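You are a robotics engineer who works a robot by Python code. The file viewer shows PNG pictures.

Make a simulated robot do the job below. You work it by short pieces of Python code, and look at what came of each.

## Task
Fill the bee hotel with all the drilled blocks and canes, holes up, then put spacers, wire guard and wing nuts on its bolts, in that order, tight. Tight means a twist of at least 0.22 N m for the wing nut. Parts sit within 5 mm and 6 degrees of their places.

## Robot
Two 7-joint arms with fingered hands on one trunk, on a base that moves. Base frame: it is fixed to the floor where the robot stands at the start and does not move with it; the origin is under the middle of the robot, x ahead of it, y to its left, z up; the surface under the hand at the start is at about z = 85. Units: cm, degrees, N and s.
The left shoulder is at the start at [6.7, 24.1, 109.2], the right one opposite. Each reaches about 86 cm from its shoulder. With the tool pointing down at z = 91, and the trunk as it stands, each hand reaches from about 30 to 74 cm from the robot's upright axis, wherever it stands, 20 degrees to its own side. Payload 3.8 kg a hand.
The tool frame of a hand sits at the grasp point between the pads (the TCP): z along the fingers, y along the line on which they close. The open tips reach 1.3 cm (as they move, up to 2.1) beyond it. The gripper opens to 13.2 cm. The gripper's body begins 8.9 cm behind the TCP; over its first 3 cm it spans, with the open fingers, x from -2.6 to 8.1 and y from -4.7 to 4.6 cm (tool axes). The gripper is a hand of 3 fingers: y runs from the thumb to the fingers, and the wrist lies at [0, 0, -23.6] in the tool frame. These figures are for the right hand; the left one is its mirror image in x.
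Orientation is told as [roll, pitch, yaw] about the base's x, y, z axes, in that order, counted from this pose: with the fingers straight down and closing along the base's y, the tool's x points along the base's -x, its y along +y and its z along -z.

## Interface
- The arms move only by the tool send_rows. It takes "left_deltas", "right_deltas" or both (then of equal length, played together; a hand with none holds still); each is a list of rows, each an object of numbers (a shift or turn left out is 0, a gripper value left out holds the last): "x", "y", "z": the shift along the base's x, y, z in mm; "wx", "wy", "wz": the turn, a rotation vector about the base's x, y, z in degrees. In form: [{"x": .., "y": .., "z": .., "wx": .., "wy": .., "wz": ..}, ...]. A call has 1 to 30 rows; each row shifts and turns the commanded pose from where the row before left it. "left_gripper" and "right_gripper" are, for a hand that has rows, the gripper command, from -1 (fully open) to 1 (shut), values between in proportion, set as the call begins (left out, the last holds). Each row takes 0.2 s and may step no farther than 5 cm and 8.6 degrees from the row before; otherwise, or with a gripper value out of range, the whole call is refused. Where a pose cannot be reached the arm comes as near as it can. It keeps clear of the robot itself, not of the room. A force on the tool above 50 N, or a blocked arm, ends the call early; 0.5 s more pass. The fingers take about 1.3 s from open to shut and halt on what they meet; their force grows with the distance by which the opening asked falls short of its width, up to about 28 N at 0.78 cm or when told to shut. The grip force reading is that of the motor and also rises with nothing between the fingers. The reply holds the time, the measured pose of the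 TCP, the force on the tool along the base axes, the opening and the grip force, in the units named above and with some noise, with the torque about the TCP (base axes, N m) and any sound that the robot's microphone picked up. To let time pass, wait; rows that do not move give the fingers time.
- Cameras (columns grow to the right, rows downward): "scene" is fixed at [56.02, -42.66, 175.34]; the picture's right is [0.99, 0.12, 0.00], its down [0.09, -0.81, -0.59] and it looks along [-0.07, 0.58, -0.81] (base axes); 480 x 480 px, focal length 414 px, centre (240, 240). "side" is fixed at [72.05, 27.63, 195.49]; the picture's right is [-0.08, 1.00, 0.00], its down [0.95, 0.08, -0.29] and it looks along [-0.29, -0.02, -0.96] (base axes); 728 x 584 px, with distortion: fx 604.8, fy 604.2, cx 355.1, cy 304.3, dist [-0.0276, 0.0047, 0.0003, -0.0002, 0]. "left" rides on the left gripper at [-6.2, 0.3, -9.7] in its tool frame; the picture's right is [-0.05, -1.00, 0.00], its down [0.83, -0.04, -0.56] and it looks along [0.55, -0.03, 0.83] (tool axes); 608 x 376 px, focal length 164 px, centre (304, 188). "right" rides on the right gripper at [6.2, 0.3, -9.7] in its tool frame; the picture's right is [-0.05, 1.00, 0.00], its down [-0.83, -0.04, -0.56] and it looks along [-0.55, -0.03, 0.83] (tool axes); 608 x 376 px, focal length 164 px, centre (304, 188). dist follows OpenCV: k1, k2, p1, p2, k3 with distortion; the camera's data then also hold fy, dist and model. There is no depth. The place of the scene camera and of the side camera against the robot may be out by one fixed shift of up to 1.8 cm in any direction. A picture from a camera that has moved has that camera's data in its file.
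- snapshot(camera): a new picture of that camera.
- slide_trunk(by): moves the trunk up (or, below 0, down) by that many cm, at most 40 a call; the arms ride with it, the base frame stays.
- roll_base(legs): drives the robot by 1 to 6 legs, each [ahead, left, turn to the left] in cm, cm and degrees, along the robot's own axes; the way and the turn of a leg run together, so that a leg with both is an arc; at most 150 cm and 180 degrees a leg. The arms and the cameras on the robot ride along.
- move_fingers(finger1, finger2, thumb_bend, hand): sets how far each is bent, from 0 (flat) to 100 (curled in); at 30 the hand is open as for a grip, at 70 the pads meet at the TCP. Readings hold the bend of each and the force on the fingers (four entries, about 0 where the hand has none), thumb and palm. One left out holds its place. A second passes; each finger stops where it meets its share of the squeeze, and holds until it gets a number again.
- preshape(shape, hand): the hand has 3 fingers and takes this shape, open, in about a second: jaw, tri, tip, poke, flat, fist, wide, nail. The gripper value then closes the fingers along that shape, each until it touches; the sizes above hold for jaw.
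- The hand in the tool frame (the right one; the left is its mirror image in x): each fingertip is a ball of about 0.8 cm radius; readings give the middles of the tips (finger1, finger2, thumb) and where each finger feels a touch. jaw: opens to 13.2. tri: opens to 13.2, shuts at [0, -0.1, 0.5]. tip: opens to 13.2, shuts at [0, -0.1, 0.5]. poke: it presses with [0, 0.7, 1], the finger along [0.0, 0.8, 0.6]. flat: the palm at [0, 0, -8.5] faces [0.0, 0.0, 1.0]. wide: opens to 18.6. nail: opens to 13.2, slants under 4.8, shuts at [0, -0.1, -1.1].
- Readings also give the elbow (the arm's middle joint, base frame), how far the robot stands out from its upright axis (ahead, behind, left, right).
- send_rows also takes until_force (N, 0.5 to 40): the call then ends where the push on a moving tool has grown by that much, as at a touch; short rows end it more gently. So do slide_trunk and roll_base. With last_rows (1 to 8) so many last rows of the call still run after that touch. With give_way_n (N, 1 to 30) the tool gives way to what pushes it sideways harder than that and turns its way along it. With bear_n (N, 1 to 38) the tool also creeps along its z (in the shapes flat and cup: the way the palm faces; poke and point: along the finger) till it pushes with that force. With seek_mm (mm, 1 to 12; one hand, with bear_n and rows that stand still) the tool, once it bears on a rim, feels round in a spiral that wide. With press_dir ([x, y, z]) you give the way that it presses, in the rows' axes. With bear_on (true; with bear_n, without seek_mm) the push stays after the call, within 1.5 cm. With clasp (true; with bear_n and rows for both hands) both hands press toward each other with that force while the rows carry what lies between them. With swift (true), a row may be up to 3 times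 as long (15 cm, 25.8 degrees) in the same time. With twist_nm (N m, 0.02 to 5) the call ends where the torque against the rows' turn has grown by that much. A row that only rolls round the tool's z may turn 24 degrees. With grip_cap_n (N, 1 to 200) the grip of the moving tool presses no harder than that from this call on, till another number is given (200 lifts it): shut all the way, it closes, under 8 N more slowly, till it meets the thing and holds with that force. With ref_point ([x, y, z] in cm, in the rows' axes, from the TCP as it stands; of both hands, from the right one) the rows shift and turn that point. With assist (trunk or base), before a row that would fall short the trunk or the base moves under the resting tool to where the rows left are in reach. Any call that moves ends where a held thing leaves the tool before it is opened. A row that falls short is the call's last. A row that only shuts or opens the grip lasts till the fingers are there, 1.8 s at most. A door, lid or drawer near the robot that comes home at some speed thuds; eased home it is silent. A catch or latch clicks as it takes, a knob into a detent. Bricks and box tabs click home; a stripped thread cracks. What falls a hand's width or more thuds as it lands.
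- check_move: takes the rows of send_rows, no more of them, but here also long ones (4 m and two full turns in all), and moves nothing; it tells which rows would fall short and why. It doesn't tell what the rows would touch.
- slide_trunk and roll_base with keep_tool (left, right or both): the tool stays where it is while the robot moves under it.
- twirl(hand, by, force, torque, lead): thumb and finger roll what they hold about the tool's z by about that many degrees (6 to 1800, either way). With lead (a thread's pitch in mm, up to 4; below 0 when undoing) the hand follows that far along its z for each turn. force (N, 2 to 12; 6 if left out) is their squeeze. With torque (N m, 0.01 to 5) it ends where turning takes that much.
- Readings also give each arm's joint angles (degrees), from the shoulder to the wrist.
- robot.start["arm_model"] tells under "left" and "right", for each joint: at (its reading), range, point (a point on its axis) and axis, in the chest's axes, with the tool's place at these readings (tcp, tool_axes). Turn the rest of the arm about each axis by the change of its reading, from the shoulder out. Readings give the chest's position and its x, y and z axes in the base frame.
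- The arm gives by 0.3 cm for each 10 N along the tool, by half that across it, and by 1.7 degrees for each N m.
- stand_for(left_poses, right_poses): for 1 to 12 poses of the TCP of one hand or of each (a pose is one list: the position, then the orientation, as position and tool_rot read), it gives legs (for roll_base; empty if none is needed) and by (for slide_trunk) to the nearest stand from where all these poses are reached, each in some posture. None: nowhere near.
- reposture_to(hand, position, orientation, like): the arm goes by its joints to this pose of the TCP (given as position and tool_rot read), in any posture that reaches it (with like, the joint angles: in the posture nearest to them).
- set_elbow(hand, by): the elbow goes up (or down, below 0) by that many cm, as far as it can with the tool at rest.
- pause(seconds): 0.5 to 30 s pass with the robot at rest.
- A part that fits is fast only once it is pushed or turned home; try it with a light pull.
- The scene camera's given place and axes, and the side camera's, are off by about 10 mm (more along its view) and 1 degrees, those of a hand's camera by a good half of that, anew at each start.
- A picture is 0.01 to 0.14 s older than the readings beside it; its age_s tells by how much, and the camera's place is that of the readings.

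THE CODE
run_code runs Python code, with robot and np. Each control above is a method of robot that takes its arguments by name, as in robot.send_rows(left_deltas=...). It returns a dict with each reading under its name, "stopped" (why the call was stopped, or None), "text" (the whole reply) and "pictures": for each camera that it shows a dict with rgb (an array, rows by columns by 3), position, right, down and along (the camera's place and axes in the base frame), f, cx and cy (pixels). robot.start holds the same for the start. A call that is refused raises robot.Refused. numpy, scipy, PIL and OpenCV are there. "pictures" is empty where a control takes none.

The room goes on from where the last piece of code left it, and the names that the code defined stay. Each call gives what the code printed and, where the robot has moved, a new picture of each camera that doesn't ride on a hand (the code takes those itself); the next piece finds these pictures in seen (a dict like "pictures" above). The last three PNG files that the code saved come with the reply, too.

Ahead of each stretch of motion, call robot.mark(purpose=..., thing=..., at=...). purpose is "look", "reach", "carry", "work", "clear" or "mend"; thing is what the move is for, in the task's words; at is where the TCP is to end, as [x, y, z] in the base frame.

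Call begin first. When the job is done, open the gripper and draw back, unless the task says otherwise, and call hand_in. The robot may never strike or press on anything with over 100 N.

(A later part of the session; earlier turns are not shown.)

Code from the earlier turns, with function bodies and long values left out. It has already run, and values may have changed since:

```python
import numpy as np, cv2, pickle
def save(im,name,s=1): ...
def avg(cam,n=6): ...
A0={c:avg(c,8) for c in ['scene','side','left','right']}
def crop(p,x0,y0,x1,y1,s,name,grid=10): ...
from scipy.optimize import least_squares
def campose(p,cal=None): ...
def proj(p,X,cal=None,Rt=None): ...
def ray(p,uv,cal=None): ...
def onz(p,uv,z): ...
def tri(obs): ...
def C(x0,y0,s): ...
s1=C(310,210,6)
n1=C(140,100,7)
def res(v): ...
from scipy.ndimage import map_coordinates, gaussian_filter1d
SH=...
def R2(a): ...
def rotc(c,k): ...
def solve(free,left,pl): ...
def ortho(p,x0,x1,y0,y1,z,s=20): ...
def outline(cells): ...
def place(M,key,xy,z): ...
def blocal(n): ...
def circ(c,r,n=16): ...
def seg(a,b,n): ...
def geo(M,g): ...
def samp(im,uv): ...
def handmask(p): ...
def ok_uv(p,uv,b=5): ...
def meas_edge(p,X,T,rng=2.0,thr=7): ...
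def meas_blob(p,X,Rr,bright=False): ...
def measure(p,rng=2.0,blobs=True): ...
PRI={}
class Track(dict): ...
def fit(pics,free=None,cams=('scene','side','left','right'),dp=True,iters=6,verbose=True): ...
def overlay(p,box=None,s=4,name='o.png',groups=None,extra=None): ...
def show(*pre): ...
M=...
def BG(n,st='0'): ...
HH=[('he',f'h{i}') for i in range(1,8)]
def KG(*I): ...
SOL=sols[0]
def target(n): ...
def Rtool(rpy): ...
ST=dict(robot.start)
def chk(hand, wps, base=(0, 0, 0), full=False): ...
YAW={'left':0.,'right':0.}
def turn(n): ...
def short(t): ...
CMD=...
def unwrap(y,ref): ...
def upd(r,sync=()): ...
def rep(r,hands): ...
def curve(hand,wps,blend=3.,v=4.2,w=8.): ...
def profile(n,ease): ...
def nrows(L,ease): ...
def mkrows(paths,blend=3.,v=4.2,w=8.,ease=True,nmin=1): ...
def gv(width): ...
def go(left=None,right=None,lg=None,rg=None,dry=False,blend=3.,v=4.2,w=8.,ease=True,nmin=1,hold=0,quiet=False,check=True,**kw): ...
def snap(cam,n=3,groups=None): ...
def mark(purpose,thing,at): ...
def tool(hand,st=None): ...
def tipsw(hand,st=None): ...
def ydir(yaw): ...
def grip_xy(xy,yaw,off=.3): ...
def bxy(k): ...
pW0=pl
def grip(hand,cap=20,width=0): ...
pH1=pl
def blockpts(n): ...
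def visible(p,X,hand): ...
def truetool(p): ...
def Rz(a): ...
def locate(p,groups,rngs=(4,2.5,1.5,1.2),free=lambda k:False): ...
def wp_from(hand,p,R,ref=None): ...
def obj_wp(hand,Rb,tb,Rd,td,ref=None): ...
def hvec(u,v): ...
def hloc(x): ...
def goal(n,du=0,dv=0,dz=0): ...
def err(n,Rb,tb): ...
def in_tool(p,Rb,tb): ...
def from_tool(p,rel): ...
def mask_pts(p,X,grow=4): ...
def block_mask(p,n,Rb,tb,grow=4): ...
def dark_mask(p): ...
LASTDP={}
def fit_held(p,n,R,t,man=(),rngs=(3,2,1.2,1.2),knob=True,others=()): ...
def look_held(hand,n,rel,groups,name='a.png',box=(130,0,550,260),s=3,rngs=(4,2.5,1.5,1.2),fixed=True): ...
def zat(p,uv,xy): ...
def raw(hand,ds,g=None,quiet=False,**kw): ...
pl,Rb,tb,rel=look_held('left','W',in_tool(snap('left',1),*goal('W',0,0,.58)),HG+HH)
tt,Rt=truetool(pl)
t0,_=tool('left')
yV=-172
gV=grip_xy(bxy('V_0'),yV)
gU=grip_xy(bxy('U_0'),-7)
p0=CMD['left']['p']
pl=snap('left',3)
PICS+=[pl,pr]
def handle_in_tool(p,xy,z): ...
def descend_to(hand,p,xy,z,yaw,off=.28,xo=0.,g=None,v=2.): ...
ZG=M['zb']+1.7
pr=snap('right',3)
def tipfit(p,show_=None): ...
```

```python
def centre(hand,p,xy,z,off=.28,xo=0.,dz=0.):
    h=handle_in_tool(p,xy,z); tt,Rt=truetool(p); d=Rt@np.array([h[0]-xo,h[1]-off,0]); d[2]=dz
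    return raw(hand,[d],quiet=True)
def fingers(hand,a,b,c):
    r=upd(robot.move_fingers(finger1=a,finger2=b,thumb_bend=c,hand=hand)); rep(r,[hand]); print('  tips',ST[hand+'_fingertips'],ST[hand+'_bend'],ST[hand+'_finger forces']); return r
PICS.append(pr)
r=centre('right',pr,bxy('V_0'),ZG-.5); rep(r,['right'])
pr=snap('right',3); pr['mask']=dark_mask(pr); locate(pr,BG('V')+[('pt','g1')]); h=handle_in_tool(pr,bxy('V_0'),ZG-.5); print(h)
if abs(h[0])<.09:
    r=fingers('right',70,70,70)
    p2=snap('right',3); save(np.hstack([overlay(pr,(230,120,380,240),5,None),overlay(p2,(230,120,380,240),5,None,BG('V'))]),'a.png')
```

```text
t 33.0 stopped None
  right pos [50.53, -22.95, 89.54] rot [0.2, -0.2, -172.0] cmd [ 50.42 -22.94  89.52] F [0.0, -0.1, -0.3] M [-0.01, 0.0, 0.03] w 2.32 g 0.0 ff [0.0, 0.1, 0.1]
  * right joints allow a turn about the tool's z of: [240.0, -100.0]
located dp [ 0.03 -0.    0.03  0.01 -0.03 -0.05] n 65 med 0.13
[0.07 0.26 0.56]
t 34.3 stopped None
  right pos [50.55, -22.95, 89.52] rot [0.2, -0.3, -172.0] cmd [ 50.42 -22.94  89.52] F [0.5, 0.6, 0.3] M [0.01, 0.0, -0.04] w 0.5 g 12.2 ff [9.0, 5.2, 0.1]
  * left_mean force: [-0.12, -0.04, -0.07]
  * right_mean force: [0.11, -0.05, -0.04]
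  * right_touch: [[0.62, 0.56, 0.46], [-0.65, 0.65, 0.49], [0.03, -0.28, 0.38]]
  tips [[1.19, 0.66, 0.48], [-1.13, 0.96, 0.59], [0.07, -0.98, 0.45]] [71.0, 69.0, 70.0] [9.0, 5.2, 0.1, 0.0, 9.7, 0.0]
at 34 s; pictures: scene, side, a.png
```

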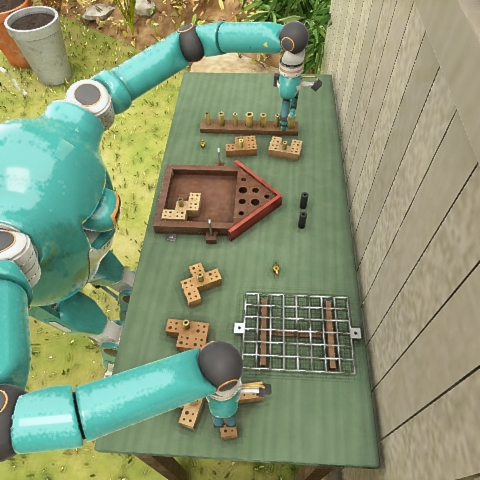

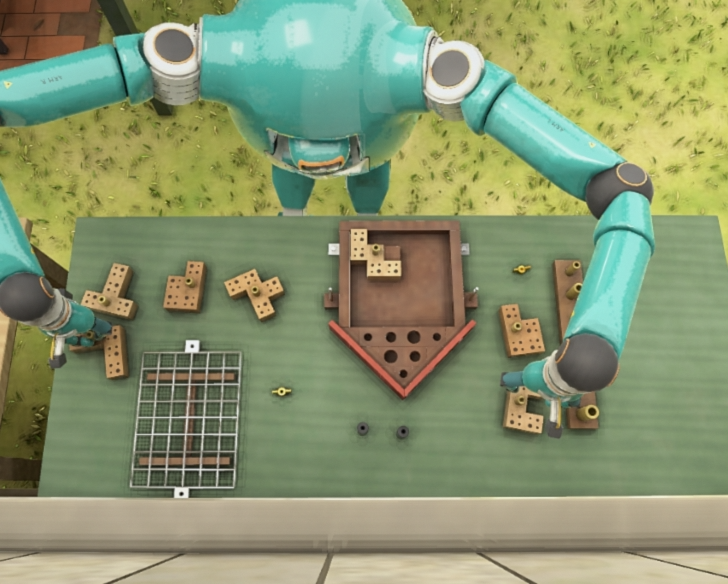

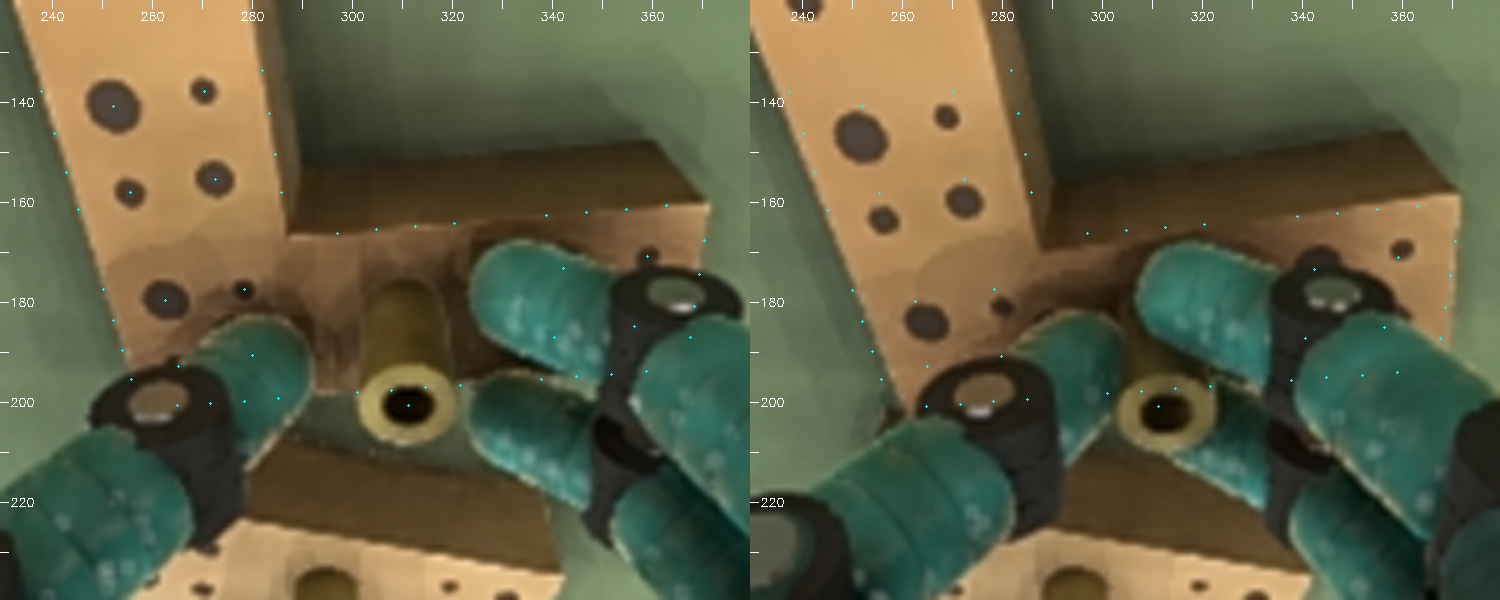

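```python
p2['dp']=pr['dp'].copy(); p2['mask']=dark_mask(p2)
Rb,tb,pts=fit_held(p2,'V',Rz(M['V_0.t']+4),np.r_[bxy('V_0')+[-.1,0],M['zb']],rngs=(5,3,2,1.2)); rel=in_tool(p2,Rb,tb); print(rel[1]); LASTDP['right']=pr['dp'].copy()
q,t=target('V'); mark('carry','drilled block (V shape)',[*q,91])
p0=CMD['right']['p']
r=go(right=[[p0[0],p0[1],p0[2]+4,yV]],v=2); print(ST['right_fingertips'],ST['right_finger forces'])
pr,Rb,tb,rel=look_held('right','V',rel,BG('T')+BG('P1')+BG('F')+[('pt','g1')],box=(100,0,460,280))
```

```text
held V t [ 50.55 -23.33  87.8 ] rpy [-0.45  0.22 14.67] n 60 [12] med 0.1 sd [0.01 0.01 0.02 0.21 0.31 0.09]
[-0.07  0.37  1.74]
t 35.1 stopped None
  right pos [50.38, -22.97, 93.42] rot [0.2, -0.2, -172.0] cmd [ 50.42 -22.94  93.52] F [-0.2, 0.2, -1.9] M [0.01, 0.01, -0.02] w 1.0 g 5.6 ff [3.3, 3.6, 0.0]
  * right_touch: [[0.7, 0.76, 0.68], [-0.57, 0.53, 0.9], [0.12, -0.23, 0.49]]
  * right joints allow a turn about the tool's z of: [240.0, -100.0]
[[1.17, 1.2, 0.7], [-1.22, 0.75, 0.51], [0.03, -0.92, 0.47]] [3.3, 3.6, 0.0, 0.1, 4.4, 0.0]
located dp [ 0.07 -0.04  0.05  0.14 -0.07  0.  ] n 177 med 0.11
held V t [ 50.3  -23.23  91.68] rpy [-0.53 -5.47 14.54] n 79 [5, 8, 5] med 0.48 sd [0.02 0.01 0.02 0.48 0.58 0.16]
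  in tool [-0.19  0.21  1.78] [  0.47  -5.58 173.47]
at 35 s; pictures: scene, side, a.png
```

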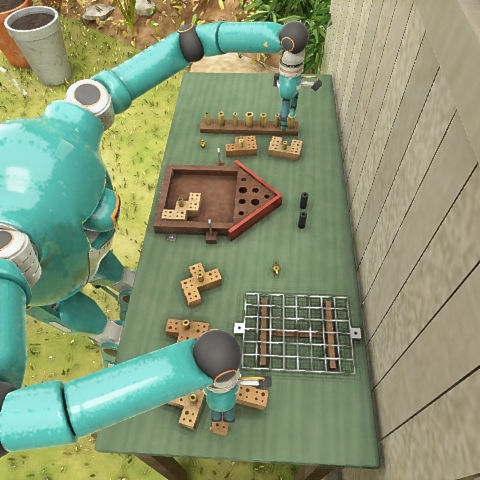

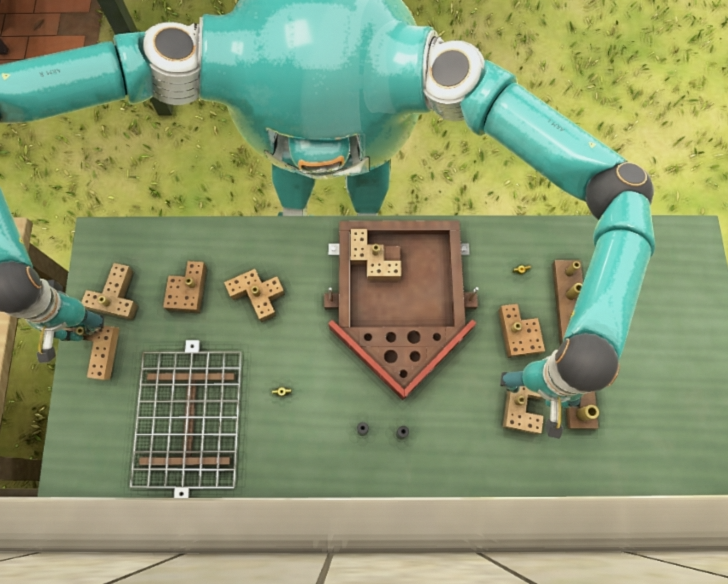

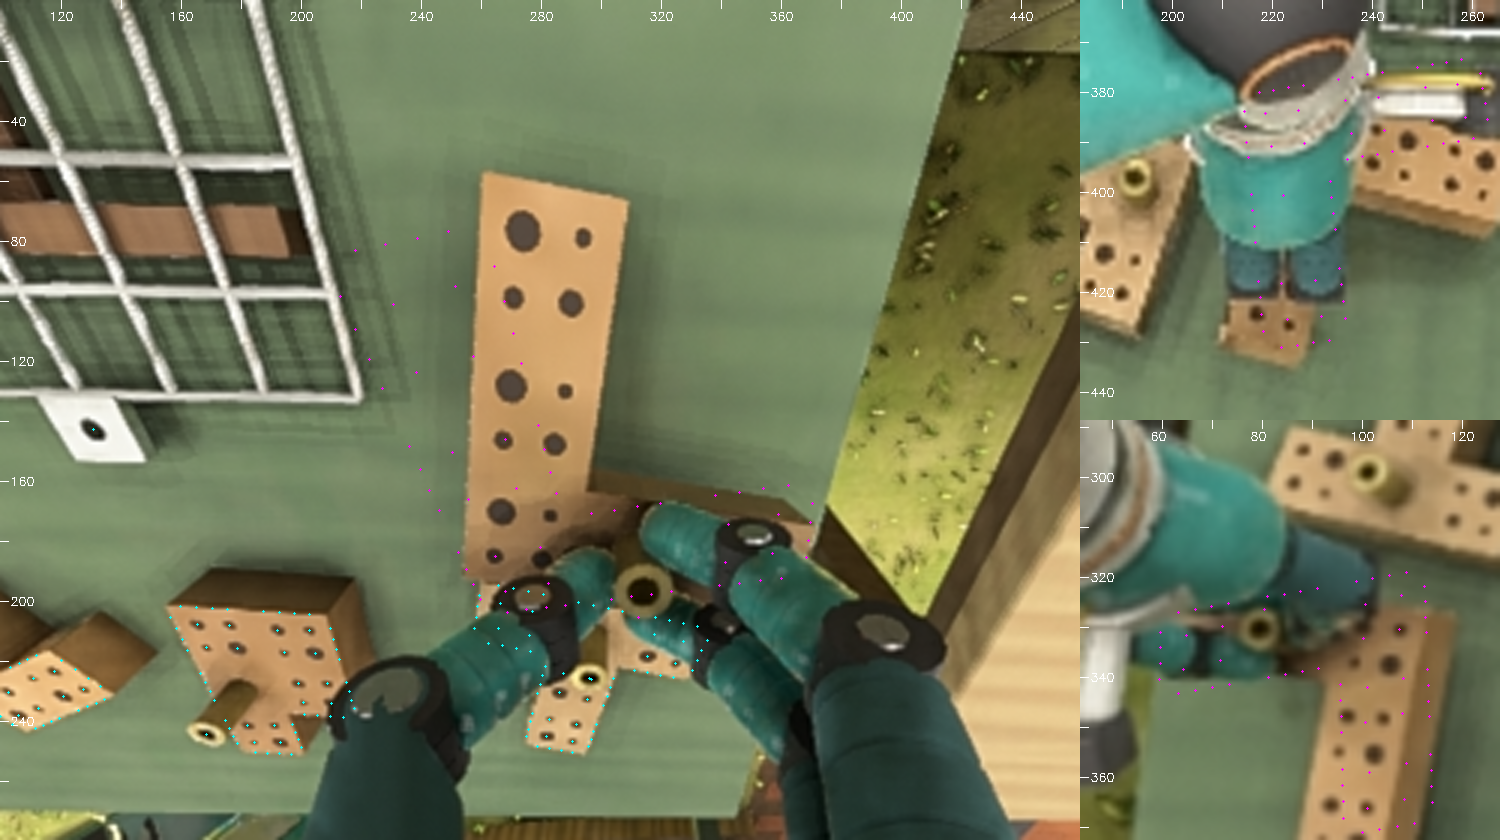

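```python
c=C(100,0,3); P=M['p']; e=.05; pr['mask']=dark_mask(pr)
man=[((2.5*P-e,1.5*P-e,0),c(484,171)),((2.5*P-e,.5*P+e,0),c(628,201)),((.5*P-e,.5*P+e,0),c(586,490)),((-.5*P+e,1.5*P-e,0),c(464,578)),((0,0,2.4),c(642,591))]
Rb,tb,pts=fit_held(pr,'V',Rz(-10),[50.5,-23.3,91.6],man); rel=in_tool(pr,Rb,tb); print(rel[1])
overlay(pr,(200,40,420,260),4,'a.png',[],pts)
```

```text
held V t [ 50.36 -23.32  91.68] rpy [-1.66 10.85 -4.21] n 68 [12] med 0.14 sd [0.01 0.01 0.02 0.35 0.32 0.09]
[-0.15  0.31  1.78]
at 35 s; pictures: a.png
```

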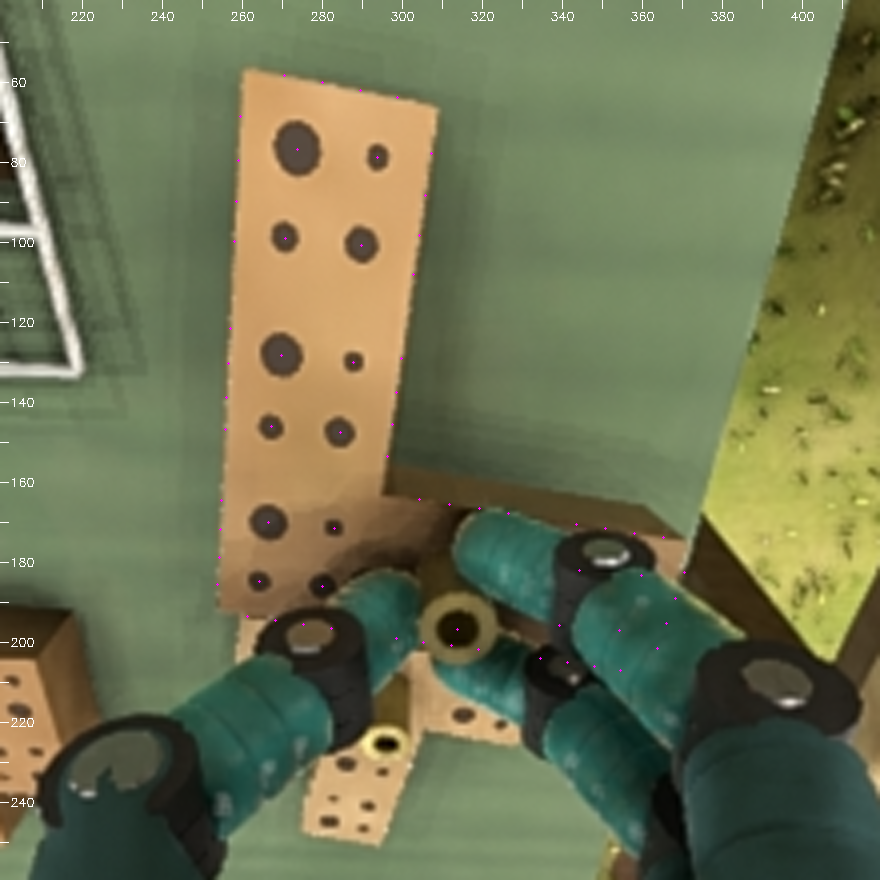

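```python
def tool_on_x(p,uv,x,st=None):
    if 'st' not in p: p['st']={k:v for k,v in robot.start.items() if k!='pictures'}
    tt,Rt=truetool(p); t,d=ray(p,np.array(uv,float)); t=Rt.T@(t-tt); d=Rt.T@d; return t+d*(x-t[0])/d[0]
c=C(0,0,2); c2=C(150,20,4); c3=C(130,0,3)
for w1_,w2_ in[(.8,1.),(.9,1.15)]:
    print('open',tool_on_x(A0['left'],c(367,335),-1.2-w1_),tool_on_x(A0['left'],c(322,406),-1.2-w2_),tool_on_x(A0['left'],c(842,386),-w1_),tool_on_x(A0['left'],c(865,457),-w2_))
    print('62  ',tool_on_x(pW0,c2(383,581),-1.2-w1_),tool_on_x(pW0,c2(195,694),-1.2-w2_),tool_on_x(pW0,c2(828,676),-w1_),tool_on_x(pW0,c2(1043,808),-w2_))
```

```text
open [-2.    6.89 -1.6 ] [-2.2   5.64 -4.95] [-0.8  -7.54 -1.23] [-1.   -6.03 -4.52]
62   [-2.    3.62 -1.26] [-2.2   4.56 -4.49] [-0.8  -3.22 -1.38] [-1.   -4.97 -4.34]
open [-2.1   6.74 -1.79] [-2.35  5.45 -5.13] [-0.9  -7.4  -1.38] [-1.15 -5.86 -4.66]
62   [-2.1   3.55 -1.46] [-2.35  4.4  -4.68] [-0.9  -3.16 -1.53] [-1.15 -4.83 -4.5 ]
at 35 s; pictures: none, as the robot has not moved
```

```python
p0=CMD['right']['p']
mark('mend','drilled block (V shape)',[p0[0]+3.5,p0[1],89.6])
r=go(right=[[p0[0]+3.5,p0[1],92.6,yV],[p0[0]+3.5,p0[1],89.6,yV]],v=1.0,blend=1.2,until_force=7)
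print(ST['right_fingertips'],ST['right_finger forces'])
r=raw('right',[[0,0,0],[0,0,.5],[0,0,1.5],[0,0,1.5]],g=gv(4.6))
pr=snap('right',3); pr['mask']=dark_mask(pr); locate(pr,BG('T')+BG('P1')+BG('F')+[('pt','g1')])
overlay(pr,(100,0,460,280),4,'a.png')
```

```text
t 37.1 stopped stopped in row 5 (right hand): the held thing left the tool; the commanded pose is now the measured one
  right pos [53.26, -22.76, 92.73] rot [0.2, -0.2, -172.0] cmd [ 53.26 -22.76  92.73] F [0.3, -0.4, 0.8] M [-0.02, 0.05, 0.01] w 0.63 g 0.1 ff [0.1, 0.0, 0.1]
  * right joints allow a turn about the tool's z of: [240.0, -100.0]
  * stopped in row 5 (right hand): the held thing left the tool; the commanded pose is now the measured one
[[1.15, 0.96, 0.57], [-1.22, 0.75, 0.51], [0.01, -0.93, 0.33]] [0.1, 0.0, 0.1, 0.1, 0.1, 0.0]
t 39.0 stopped None
  right pos [53.24, -22.95, 96.29] rot [0.1, -0.2, -172.0] cmd [ 53.26 -22.76  96.23] F [-0.3, 0.5, 0.4] M [-0.01, 0.04, 0.01] w 4.6 g 0.0 ff [0.0, 0.0, 0.1]
  * right joints allow a turn about the tool's z of: [240.0, -100.0]
  tips [[1.21, 3.08, 0.52], [-1.23, 3.05, 0.48], [0.0, -3.2, 0.44]] [56.0, 56.0, 56.0] [0.0, 0.0, 0.1, 0.0, 0.0, 0.0]
located dp [ 0.05 -0.07  0.1  -0.03 -0.02  0.05] n 185 med 0.1
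at 39 s; pictures: scene, side, a.png
```

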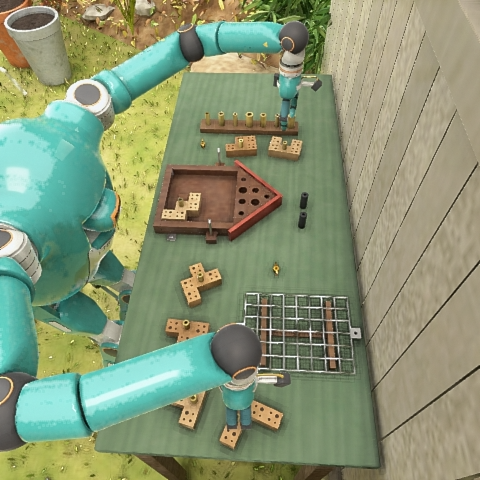

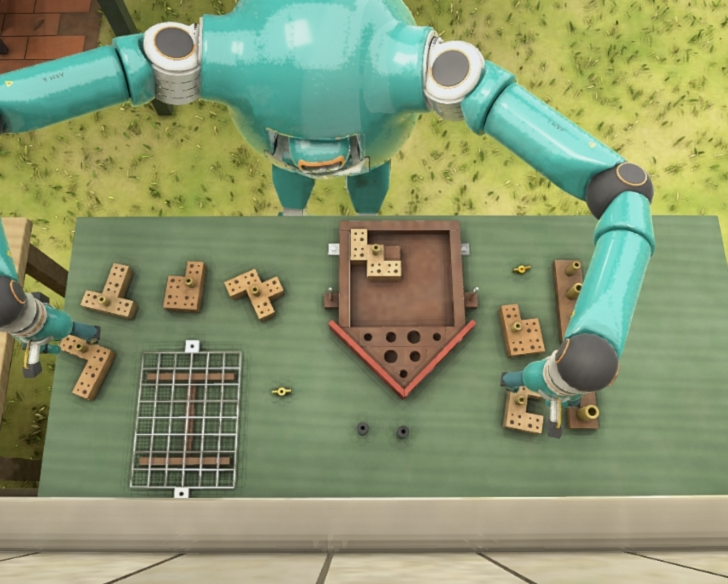

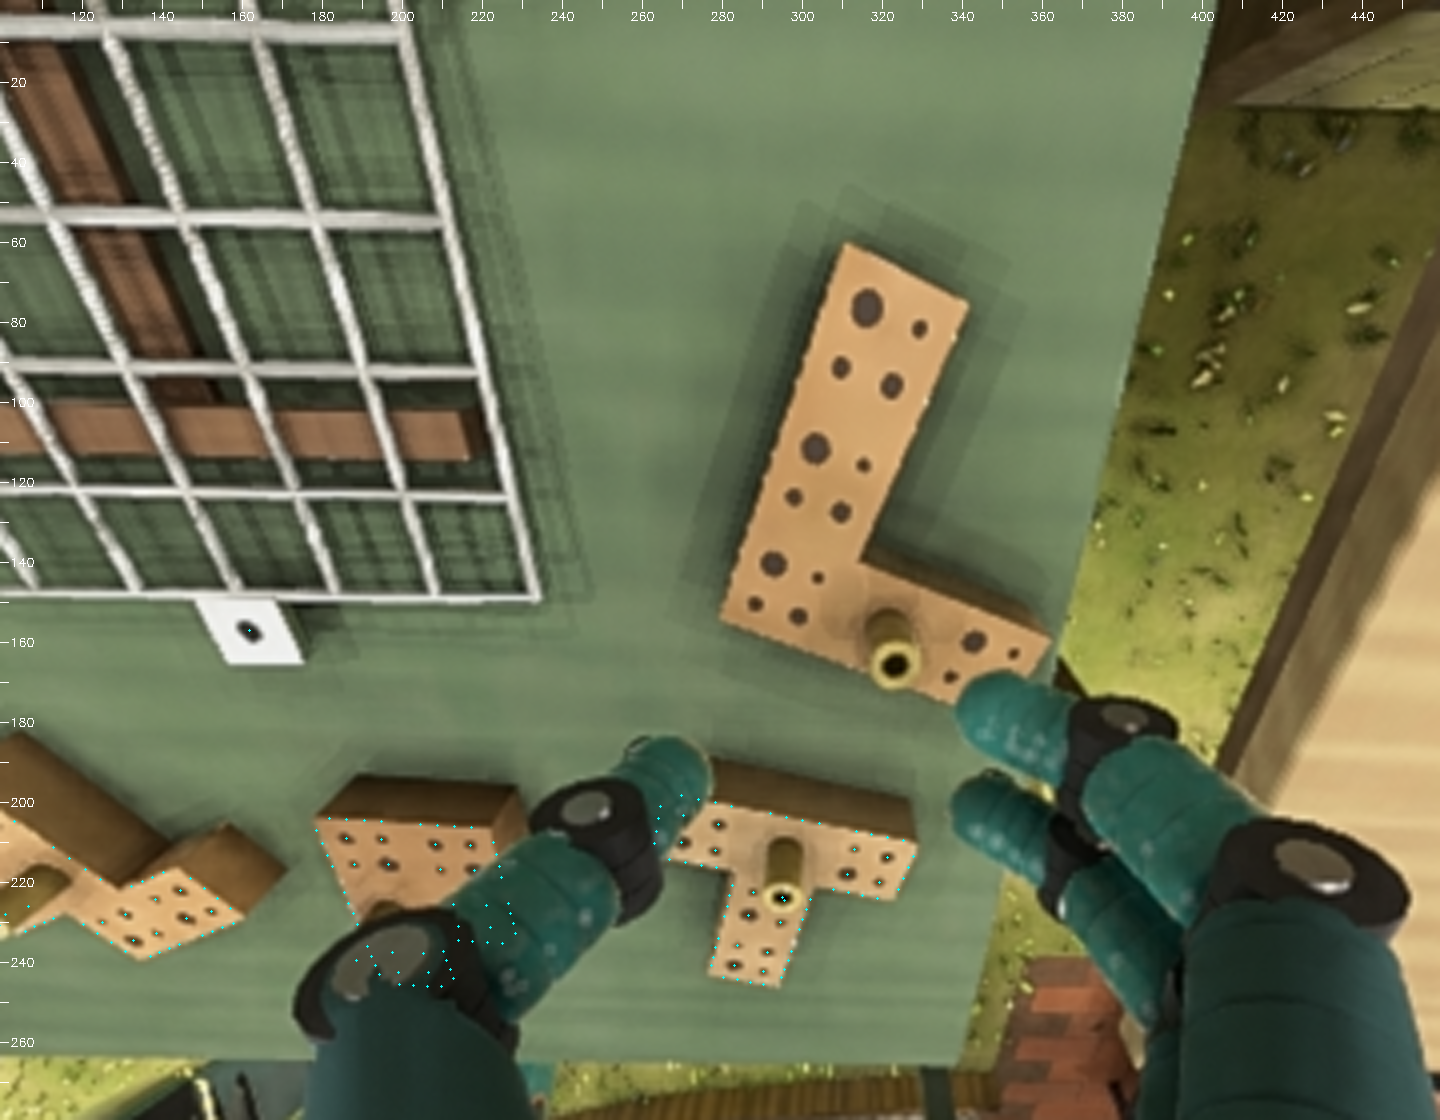

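```python
c=C(100,0,4); a=onz(pr,c(895,665),M['zb']+M['kh']); b=onz(pr,c(846,243),M['zb']); a2=onz(pr,c(721,618),M['zb'])
M['V_1.x'],M['V_1.y']=a[:2]; M['V_1.t']=np.degrees(np.arctan2(*(b-a2)[1::-1]))
def refit_block(p,key,groups,rngs=(3,2,1.2,1.2)):
    n,st=key.split('_'); p['groups']=BG(n,st)+groups
    for rng in rngs:
        measure(p,rng,rng<2.5); fit([p],free=lambda k:k.startswith(key+'.'),cams=(),verbose=False,iters=4)
    show(key+'.'); print('  dp',p['dp'],'med',np.median(np.abs(p['r'])).round(2),len(p['r']))
refit_block(pr,'V_1',BG('T')+BG('P1')+BG('F')+[('pt','g1')]); PICS.append(pr)
# finger model for clearance checks
def finger_spheres(width):
    ty=width/2+.83; dj=np.interp(ty,[.8,2.2,4,5.6,7.4],[1.4,1.2,.8,.35,-.2]); mj=np.interp(ty,[.8,2.2,4,5.6,7.4],[3.1,2.55,1.4,0,-1.6]); S=[]
    for x,sg in[(1.2,1),(-1.2,1),(0,-1)]:
        A=np.array([x,sg*ty,.5]);B=np.array([x,sg*(ty+dj),-1.35]);Cc=np.array([x,sg*(ty+mj),-4.4])
        for u in np.linspace(0,1,5): S.append([*(A+(B-A)*u),.82+.1*u])
        for u in np.linspace(.2,1,5): S.append([*(B+(Cc-B)*u),.92+.3*u])
        S.append([x,sg*(ty+mj)*.8,-6.5,1.25])
    return np.array(S)
def boxd(P,c,h,t):
    q=np.c_[(P[:,:2]-c[:2])@R2(t),P[:,2]-c[2]]; d=np.abs(q)-h; return np.linalg.norm(np.maximum(d,0),axis=1)+np.minimum(d.max(1),0)
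def cyld(P,xy,r,z1):
    d=np.c_[np.linalg.norm(P[:,:2]-xy,axis=1)-r,P[:,2]-z1]; return np.linalg.norm(np.maximum(d,0),axis=1)+np.minimum(d.max(1),0)
WHERE={'W':'W_in','V':'V_1','P1':'P1_0','T':'T_0','F':'F_0','U':'U_0','P2':'P2_0'}
def clear(p,yaw,width,skip=(),where=None,top=4):
    S=finger_spheres(width); P=np.asarray(p)+S[:,:3]@Rtool([0,0,yaw]).T; out={}
    for n,key in (where or WHERE).items():
        if key is None: continue
        z=M['zb']+(M['dzf'] if key.endswith('in') else 0)
        if n not in skip: out[n]=min((boxd(P,place(M,key,[np.array(c)*3.2],z-1.4)[0],np.array([1.6,1.6,1.4]),M[key+'.t'])-S[:,3]).min() for c in SH[n])
        if n+'h' not in skip: out[n+'h']=(cyld(P,bxy(key),.65,z+2.4)-S[:,3]).min()
    for b in('bR','bL'): out[b]=(cyld(P,bxy(b),.35,M[b+'.z'])-S[:,3]).min()
    for nm,(u,v,hu,hv) in dict(wn=(-10.6,0,1,11.6),wf=(10.6,0,1,11.6),wr=(0,-10.6,11.6,1),wl=(0,10.6,11.6,1),fix=(-4.8,-1.6,1.55,1.55)).items():
        out[nm]=(boxd(P,place(M,'H',[[u,v]],86.4)[0],np.array([hu,hv,2.]),M['H.t'])-S[:,3]).min()
    for sg in(1,-1): out['roof%d'%sg]=(boxd(P,place(M,'H',[[15.3,sg*6.7]],87.3)[0],np.array([9.3,.5,2.3]),M['H.t']-45*sg)-S[:,3]).min()
    for i in range(1,8): out['k%d'%i]=(cyld(P,bxy('k%d'%i),M['k%d.r'%i]/.6,M['zk'])-S[:,3]).min()
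    return [(k,round(float(v),2)) for k,v in sorted(out.items(),key=lambda kv:kv[1])[:top]]
# grip: centre in the block's frame, direction of the tool's yaw relative to the block, width
GR={'V':((0,.5),90,3.1),'P1':((1.6,-2.65),-90,6.3),'T':((-3.2,0),90,9.5),'F':((0,1.6),0,6.3),'P2':((0,1.6),0,6.3),'U':((0,1.3),90,9.5)}
def gpose(n,key,z):
    c,a,w=GR[n]; return place(M,key,[c],z)[0],M[key+'.t']+a,w
for n in SOL:
    if n!='W': q,t=target(n); M[n+'_in.x'],M[n+'_in.y'],M[n+'_in.t']=q[0],q[1],t
wh=dict(WHERE)
for n in['V','P1','T','F','P2','U']:
    p,y,w=gpose(n,wh[n],M['zb']-.05); print(n,'pick',p,round(y),clear(p,y,w+1.6,[n],wh))
    wh[n]=n+'_in'
    for dz in(.8,1.5):
        p,y,w=gpose(n,wh[n],89+dz-.05); print('    place',dz,p,round(y),clear(p,y,w+.8,[n],wh))
print(onz(A0['scene'],n1(622,914),89.5),tri([(A0['scene'],n1(622,914)),(A0['side'],s1(120,678))]))
overlay(pr,(100,0,460,280),3,'a.png')
```

```text
V_1. {'x': 52.79, 'y': -24.84, 't': -16.59}
  dp [ 0.05 -0.07  0.09 -0.02 -0.    0.05] med 0.08 259
V pick [ 52.93 -24.36  87.75] 73 [('Vh', 1.75), ('T', 2.82), ('Th', 2.9), ('P1', 10.64)]
    place 0.8 [27.09 30.74 89.75] 94 [('wn', 0.03), ('fix', 0.03), ('W', 1.02), ('Vh', 1.35)]
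    place 1.5 [27.09 30.74 90.45] 94 [('wn', 0.73), ('fix', 0.73), ('Vh', 1.35), ('W', 1.4)]
P1 pick [40.66 -9.5  87.75] -90 [('P1h', 2.67), ('T', 6.15), ('F', 8.05), ('Th', 10.16)]
    place 0.8 [28.05 39.38 89.75] -266 [('wn', 0.03), ('wl', 0.46), ('P1h', 2.37), ('V', 2.46)]
    place 1.5 [28.05 39.38 90.45] -266 [('wn', 0.73), ('wl', 1.0), ('P1h', 2.37), ('V', 2.58)]
T pick [ 40.59 -21.83  87.75] 80 [('Th', 1.18), ('F', 18.13), ('Fh', 23.97), ('bR', 38.03)]
    place 0.8 [36.93 27.76 89.75] 4 [('V', -0.36), ('wr', 0.03), ('W', 0.4), ('P1', 1.24)]
    place 1.5 [36.93 27.76 90.45] 4 [('V', 0.21), ('W', 0.71), ('wr', 0.73), ('Th', 1.31)]
F pick [39.09  7.03 87.75] 30 [('Fh', 1.71), ('bR', 6.06), ('wr', 7.76), ('roof-1', 9.35)]
    place 0.8 [37.82 37.44 89.75] -86 [('P1', -0.57), ('V', 0.79), ('P1h', 1.24), ('Fh', 1.31)]
    place 1.5 [37.82 37.44 90.45] -86 [('P1', 0.13), ('V', 1.04), ('Fh', 1.31), ('P1h', 1.39)]
P2 pick [43.09 55.46 87.75] 11 [('P2h', 1.71), ('k4', 2.49), ('roof1', 2.66), ('k3', 3.02)]
    place 0.8 [41.71 28.11 89.75] 94 [('T', -0.57), ('wf', 0.03), ('Th', 0.43), ('W', 1.14)]
    place 1.5 [41.71 28.11 90.45] 94 [('T', 0.13), ('Th', 0.46), ('wf', 0.73), ('P2h', 1.31)]
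U pick [56.9  55.78 87.75] 83 [('Uh', 4.18), ('k5', 6.36), ('k6', 6.97), ('k4', 7.73)]
    place 0.8 [41.3  37.7  89.75] 184 [('P2', -0.57), ('wl', 0.03), ('wf', 1.09), ('T', 1.49)]
    place 1.5 [41.3  37.7  90.45] 184 [('P2', 0.13), ('wl', 0.73), ('wf', 1.49), ('T', 1.66)]
[44.65 19.99 89.5 ] [44.85 19.93 89.49]
at 39 s; pictures: a.png
```

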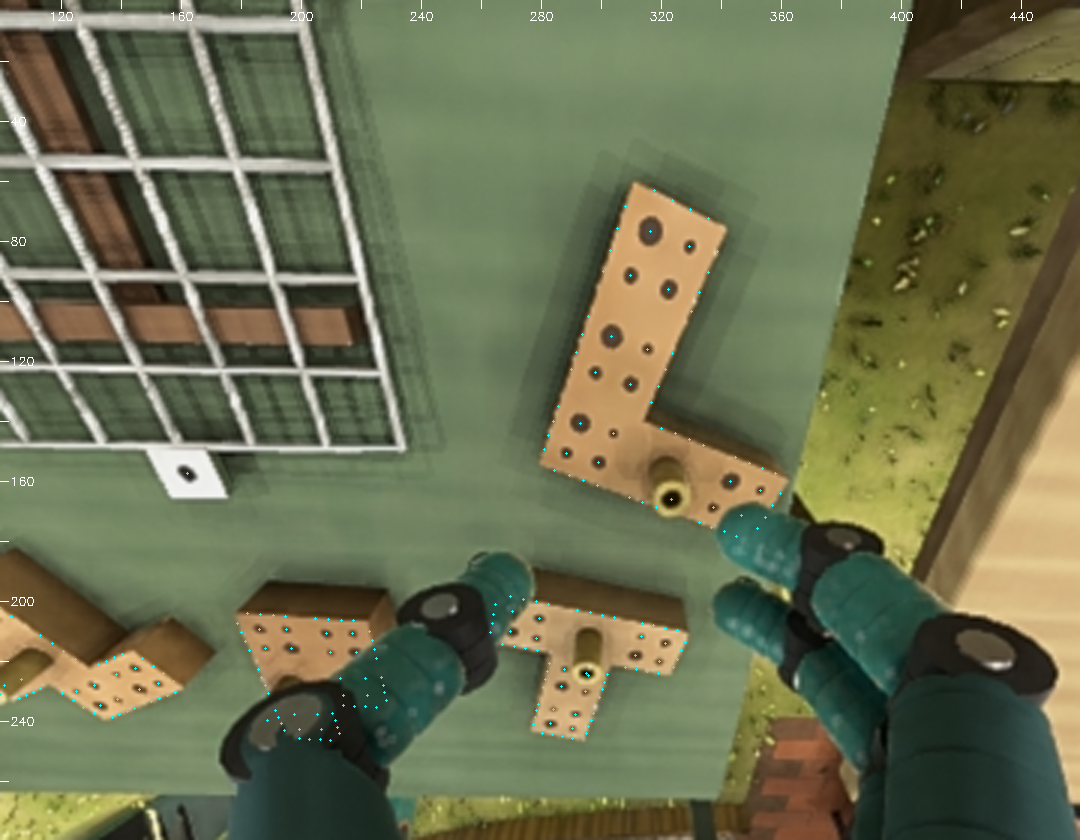

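```python
GR['V']=((0,.45),90,3.1)
p,y,w=gpose('V','V_1',M['zb']-.05); y-=360; bias=pr['dp'][:3]
mark('mend','drilled block (V shape)',p)
r=go(right=[[*(p-bias)[:2],92.5,y],[*(p-bias)[:2],91,y]],blend=1)
pr=snap('right',3); pr['mask']=dark_mask(pr); refit_block(pr,'V_1',BG('T')+BG('P1')); PICS.append(pr)
tt,Rt=truetool(pr); print(tt,p)
overlay(pr,(100,0,500,280),3.5,'a.png')
```

```text
t 42.8 stopped None
  right pos [52.85, -24.54, 90.95] rot [0.1, -0.2, 73.5] cmd [ 52.86 -24.34  91.  ] F [-0.1, -0.4, -0.2] M [0.0, -0.01, -0.02] w 4.6 g 0.0 ff [0.0, 0.0, 0.0]
  * right joints allow a turn about the tool's z of: [130.0, -210.0]
V_1. {'x': 52.81, 'y': -24.84, 't': -16.52}
  dp [-0.14 -0.15  0.05 -0.04 -0.07  0.09] med 0.1 159
[ 52.72 -24.69  91.  ] [ 52.92 -24.41  87.75]
at 43 s; pictures: scene, side, a.png
```

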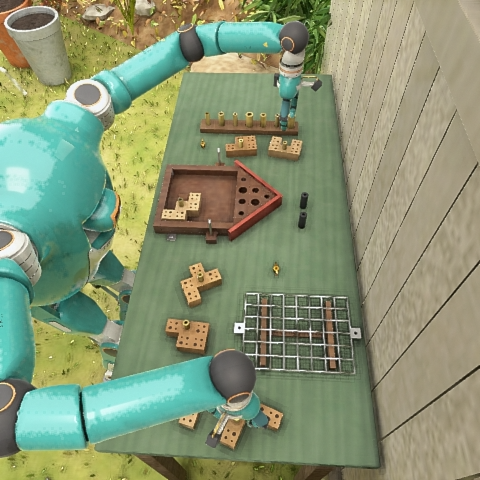

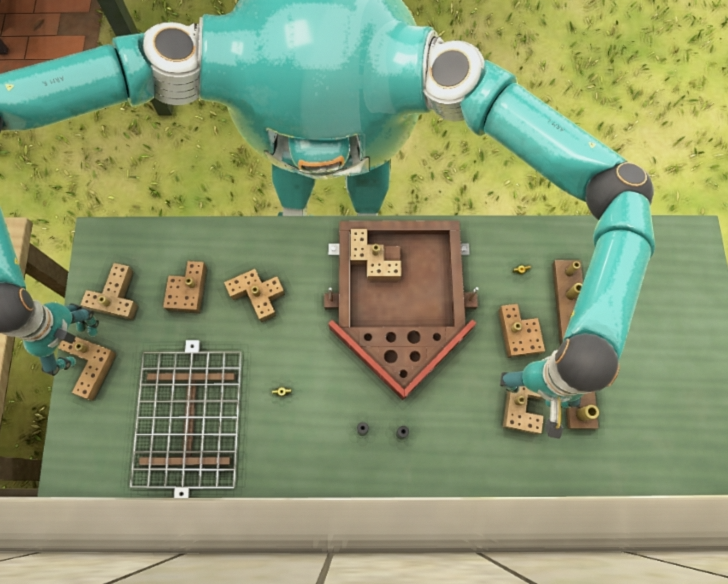

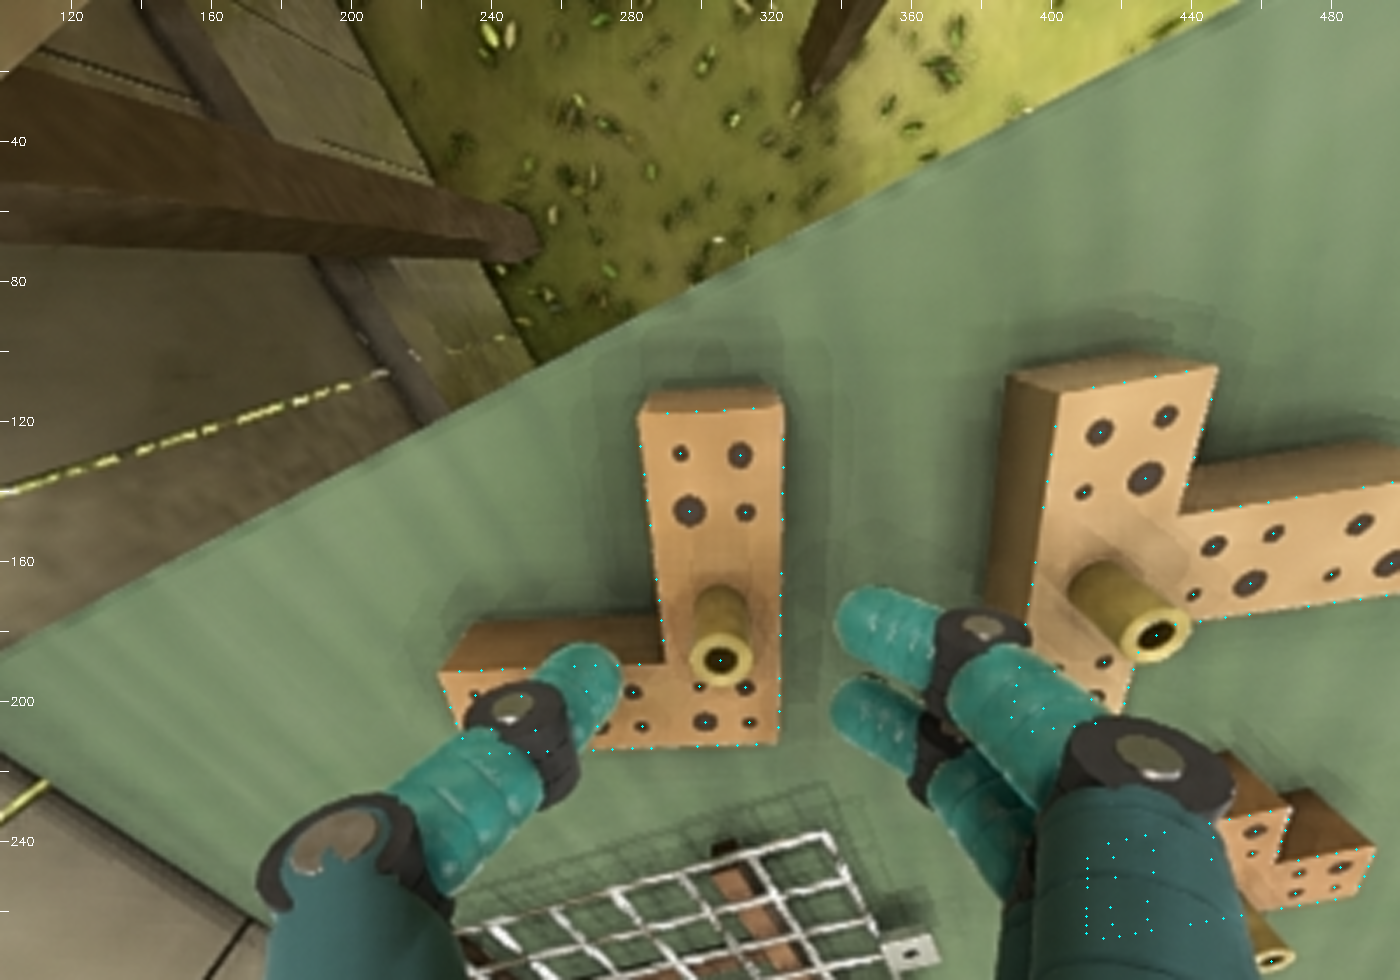

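```python
fit(PICS,iters=3); print(np.array([np.r_[p['dp'],p['st'][p['cam']+'_tool_rot'][2]] for p in PICS if p['cam']=='right' and 'st' in p])); show('V_1.','H.')
p,y,w=gpose('V','V_1',M['zb']-.05); y-=360; gp=p-pr['dp'][:3]
r=go(right=[[*gp[:2],90,y],[*gp,y]],blend=.5,v=1.2,until_force=5)
assert not r['stopped']
r=grip('right',200); print(ST['right_finger forces'])
p2=snap('right',3); p2['dp']=pr['dp'].copy(); p2['mask']=dark_mask(p2); locate(p2,BG('T')); LASTDP['right']=p2['dp'].copy()
Rb,tb,pts=fit_held(p2,'V',Rz(M['V_1.t']),np.r_[bxy('V_1'),M['zb']],rngs=(5,3,2,1.2)); rel=in_tool(p2,Rb,tb); print(rel[1])
overlay(p2,(180,60,460,280),4,'b.png',extra=pts)
```

```text
scene [ 1.43  1.   -0.05 -0.07 -1.38 -0.11] +- [0.1  0.08 0.09 0.03 0.06 0.06]
side [-0.96  0.7  -0.68 -0.14  0.08  0.71] +- [0.1  0.14 0.1  0.07 0.04 0.07]
left [-0.09 -0.06 -0.38  0.2  -0.42 -0.21] +- [0.06 0.06 0.07 0.07 0.07 0.08]
right [-0.31 -0.89 -0.61 -0.13 -0.04 -0.2 ] +- [0.05 0.06 0.06 0.06 0.07 0.08]
med res [('le', 61, 0.08), ('le', 60, 0.11), ('le', 167, 0.13), ('le', 360, 0.14), ('ri', 170, 0.08), ('ri', 61, 0.11), ('ri', 259, 0.08), ('ri', 159, 0.09)]
[[   0.01   -0.     -0.07   -0.15   -0.1     0.02 -170.1 ]
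 [  -0.04    0.     -0.02    0.06    0.1    -0.04 -172.  ]
 [   0.      0.      0.02    0.02   -0.05    0.01 -172.  ]
 [   0.05   -0.03    0.06   -0.05    0.02    0.04 -172.  ]
 [  -0.07   -0.07    0.02   -0.02   -0.07    0.05   73.5 ]]
V_1. {'x': 52.85, 'y': -24.82, 't': -16.5}
H. {'x': 34.99, 'y': 32.43, 't': 4.28}
t 44.6 stopped None
  right pos [52.9, -24.48, 87.76] rot [0.1, -0.3, 73.7] cmd [ 53.04 -24.32  87.74] F [-0.9, -0.6, 0.3] M [-0.01, 0.01, -0.02] w 4.6 g 0.1 ff [0.1, 0.0, 0.1]
  * right joints allow a turn about the tool's z of: [130.0, -210.0]
t 46.1 stopped None
  right pos [52.9, -24.48, 87.75] rot [0.1, -0.3, 73.7] cmd [ 53.04 -24.32  87.74] F [0.1, 0.0, -0.1] M [-0.04, -0.01, 0.0] w 2.71 g 27.5 ff [12.4, 12.4, 0.0]
  * left_mean force: [-0.09, 0.01, 0.09]
  * right_mean force: [-0.15, 0.01, 0.17]
  * right_touch: [[1.21, 1.57, 0.56], [-1.13, 1.57, 0.44], [0.06, -1.55, 0.25]]
  * right joints allow a turn about the tool's z of: [130.0, -210.0]
  tips [[1.23, 2.09, 0.49], [-1.17, 2.07, 0.39], [0.02, -2.1, 0.31]]
[12.4, 12.4, 0.0, 0.0, 24.6, 0.1]
located dp [-0.09 -0.02  0.07 -0.02 -0.   -0.04] n 66 med 0.11
held V t [ 52.73 -24.79  87.83] rpy [ -0.39  -1.03 -16.56] n 41 [9] med 0.14 sd [0.01 0.02 0.03 0.24 0.23 0.08]
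[ 0.3  -0.   -0.02]
at 46 s; pictures: scene, side, b.png
```

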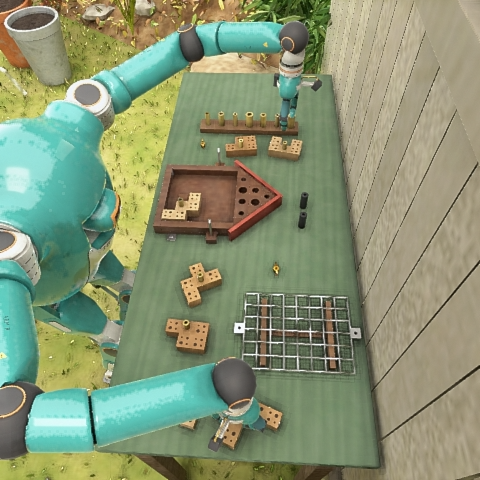

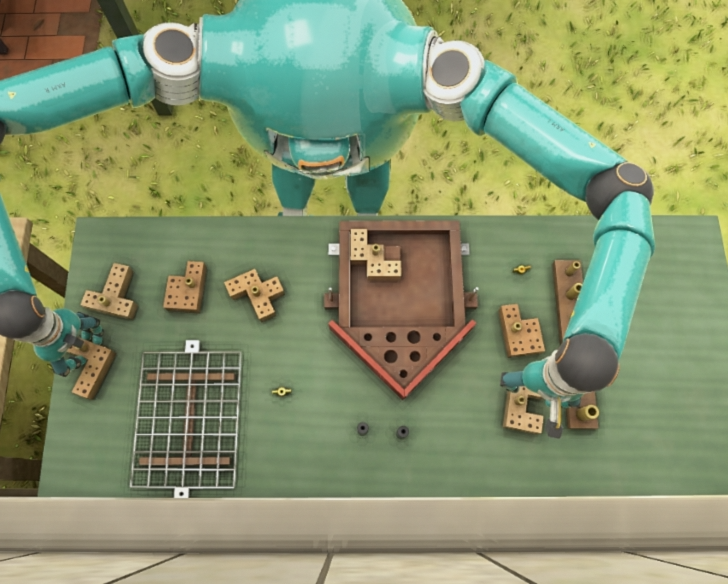

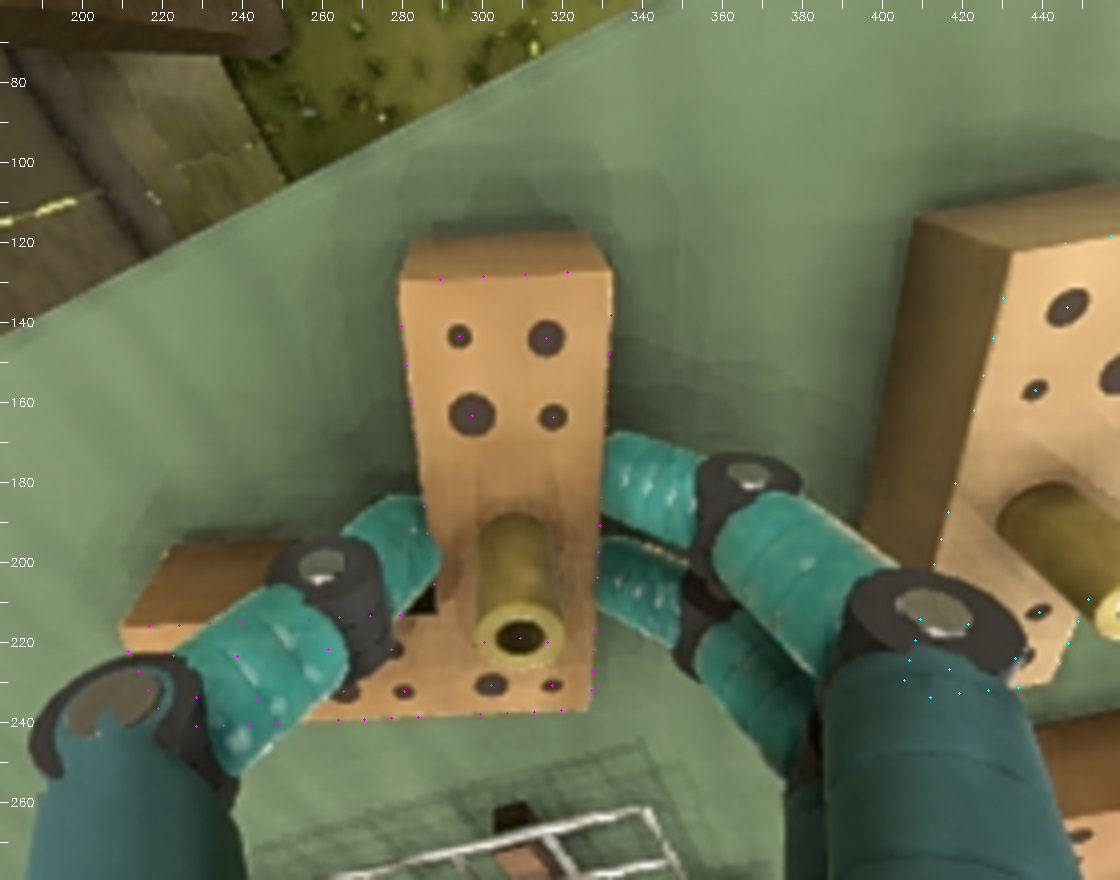

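```python
q,t=target('V'); mark('carry','drilled block (V shape)',[*q,90])
p0=CMD['right']['p']; y=YAW['right']
r=go(right=[[p0[0],p0[1],p0[2]+2,y]],v=1.2); print(ST['right_fingertips'],ST['right_finger forces'])
pr,Rb,tb,rel=look_held('right','V',rel,BG('T'),box=(180,40,500,280),s=3.5)
```

```text
t 47.0 stopped None
  right pos [53.03, -24.56, 89.62] rot [0.1, -0.3, 73.7] cmd [ 53.04 -24.32  89.74] F [-0.3, 0.2, -1.0] M [-0.02, 0.01, -0.01] w 2.71 g 27.7 ff [12.6, 12.5, 0.1]
  * right_touch: [[1.11, 1.56, 0.43], [-1.14, 1.61, 0.45], [-0.01, -1.57, 0.33]]
  * right joints allow a turn about the tool's z of: [130.0, -210.0]
[[1.23, 2.09, 0.49], [-1.17, 2.07, 0.39], [0.02, -2.1, 0.31]] [12.6, 12.5, 0.1, 0.0, 25.0, 0.0]
located dp [-0.03  0.01  0.07  0.02 -0.03 -0.04] n 67 med 0.09
held V t [ 52.83 -24.7   89.72] rpy [ -0.41  -1.15 -16.61] n 138 [9, 8, 12] med 0.1 sd [0.01 0.01 0.03 0.2  0.19 0.06]
  in tool [ 0.19  0.13 -0.04] [ 0.74 -1.23 90.26]
at 47 s; pictures: scene, side, a.png
```

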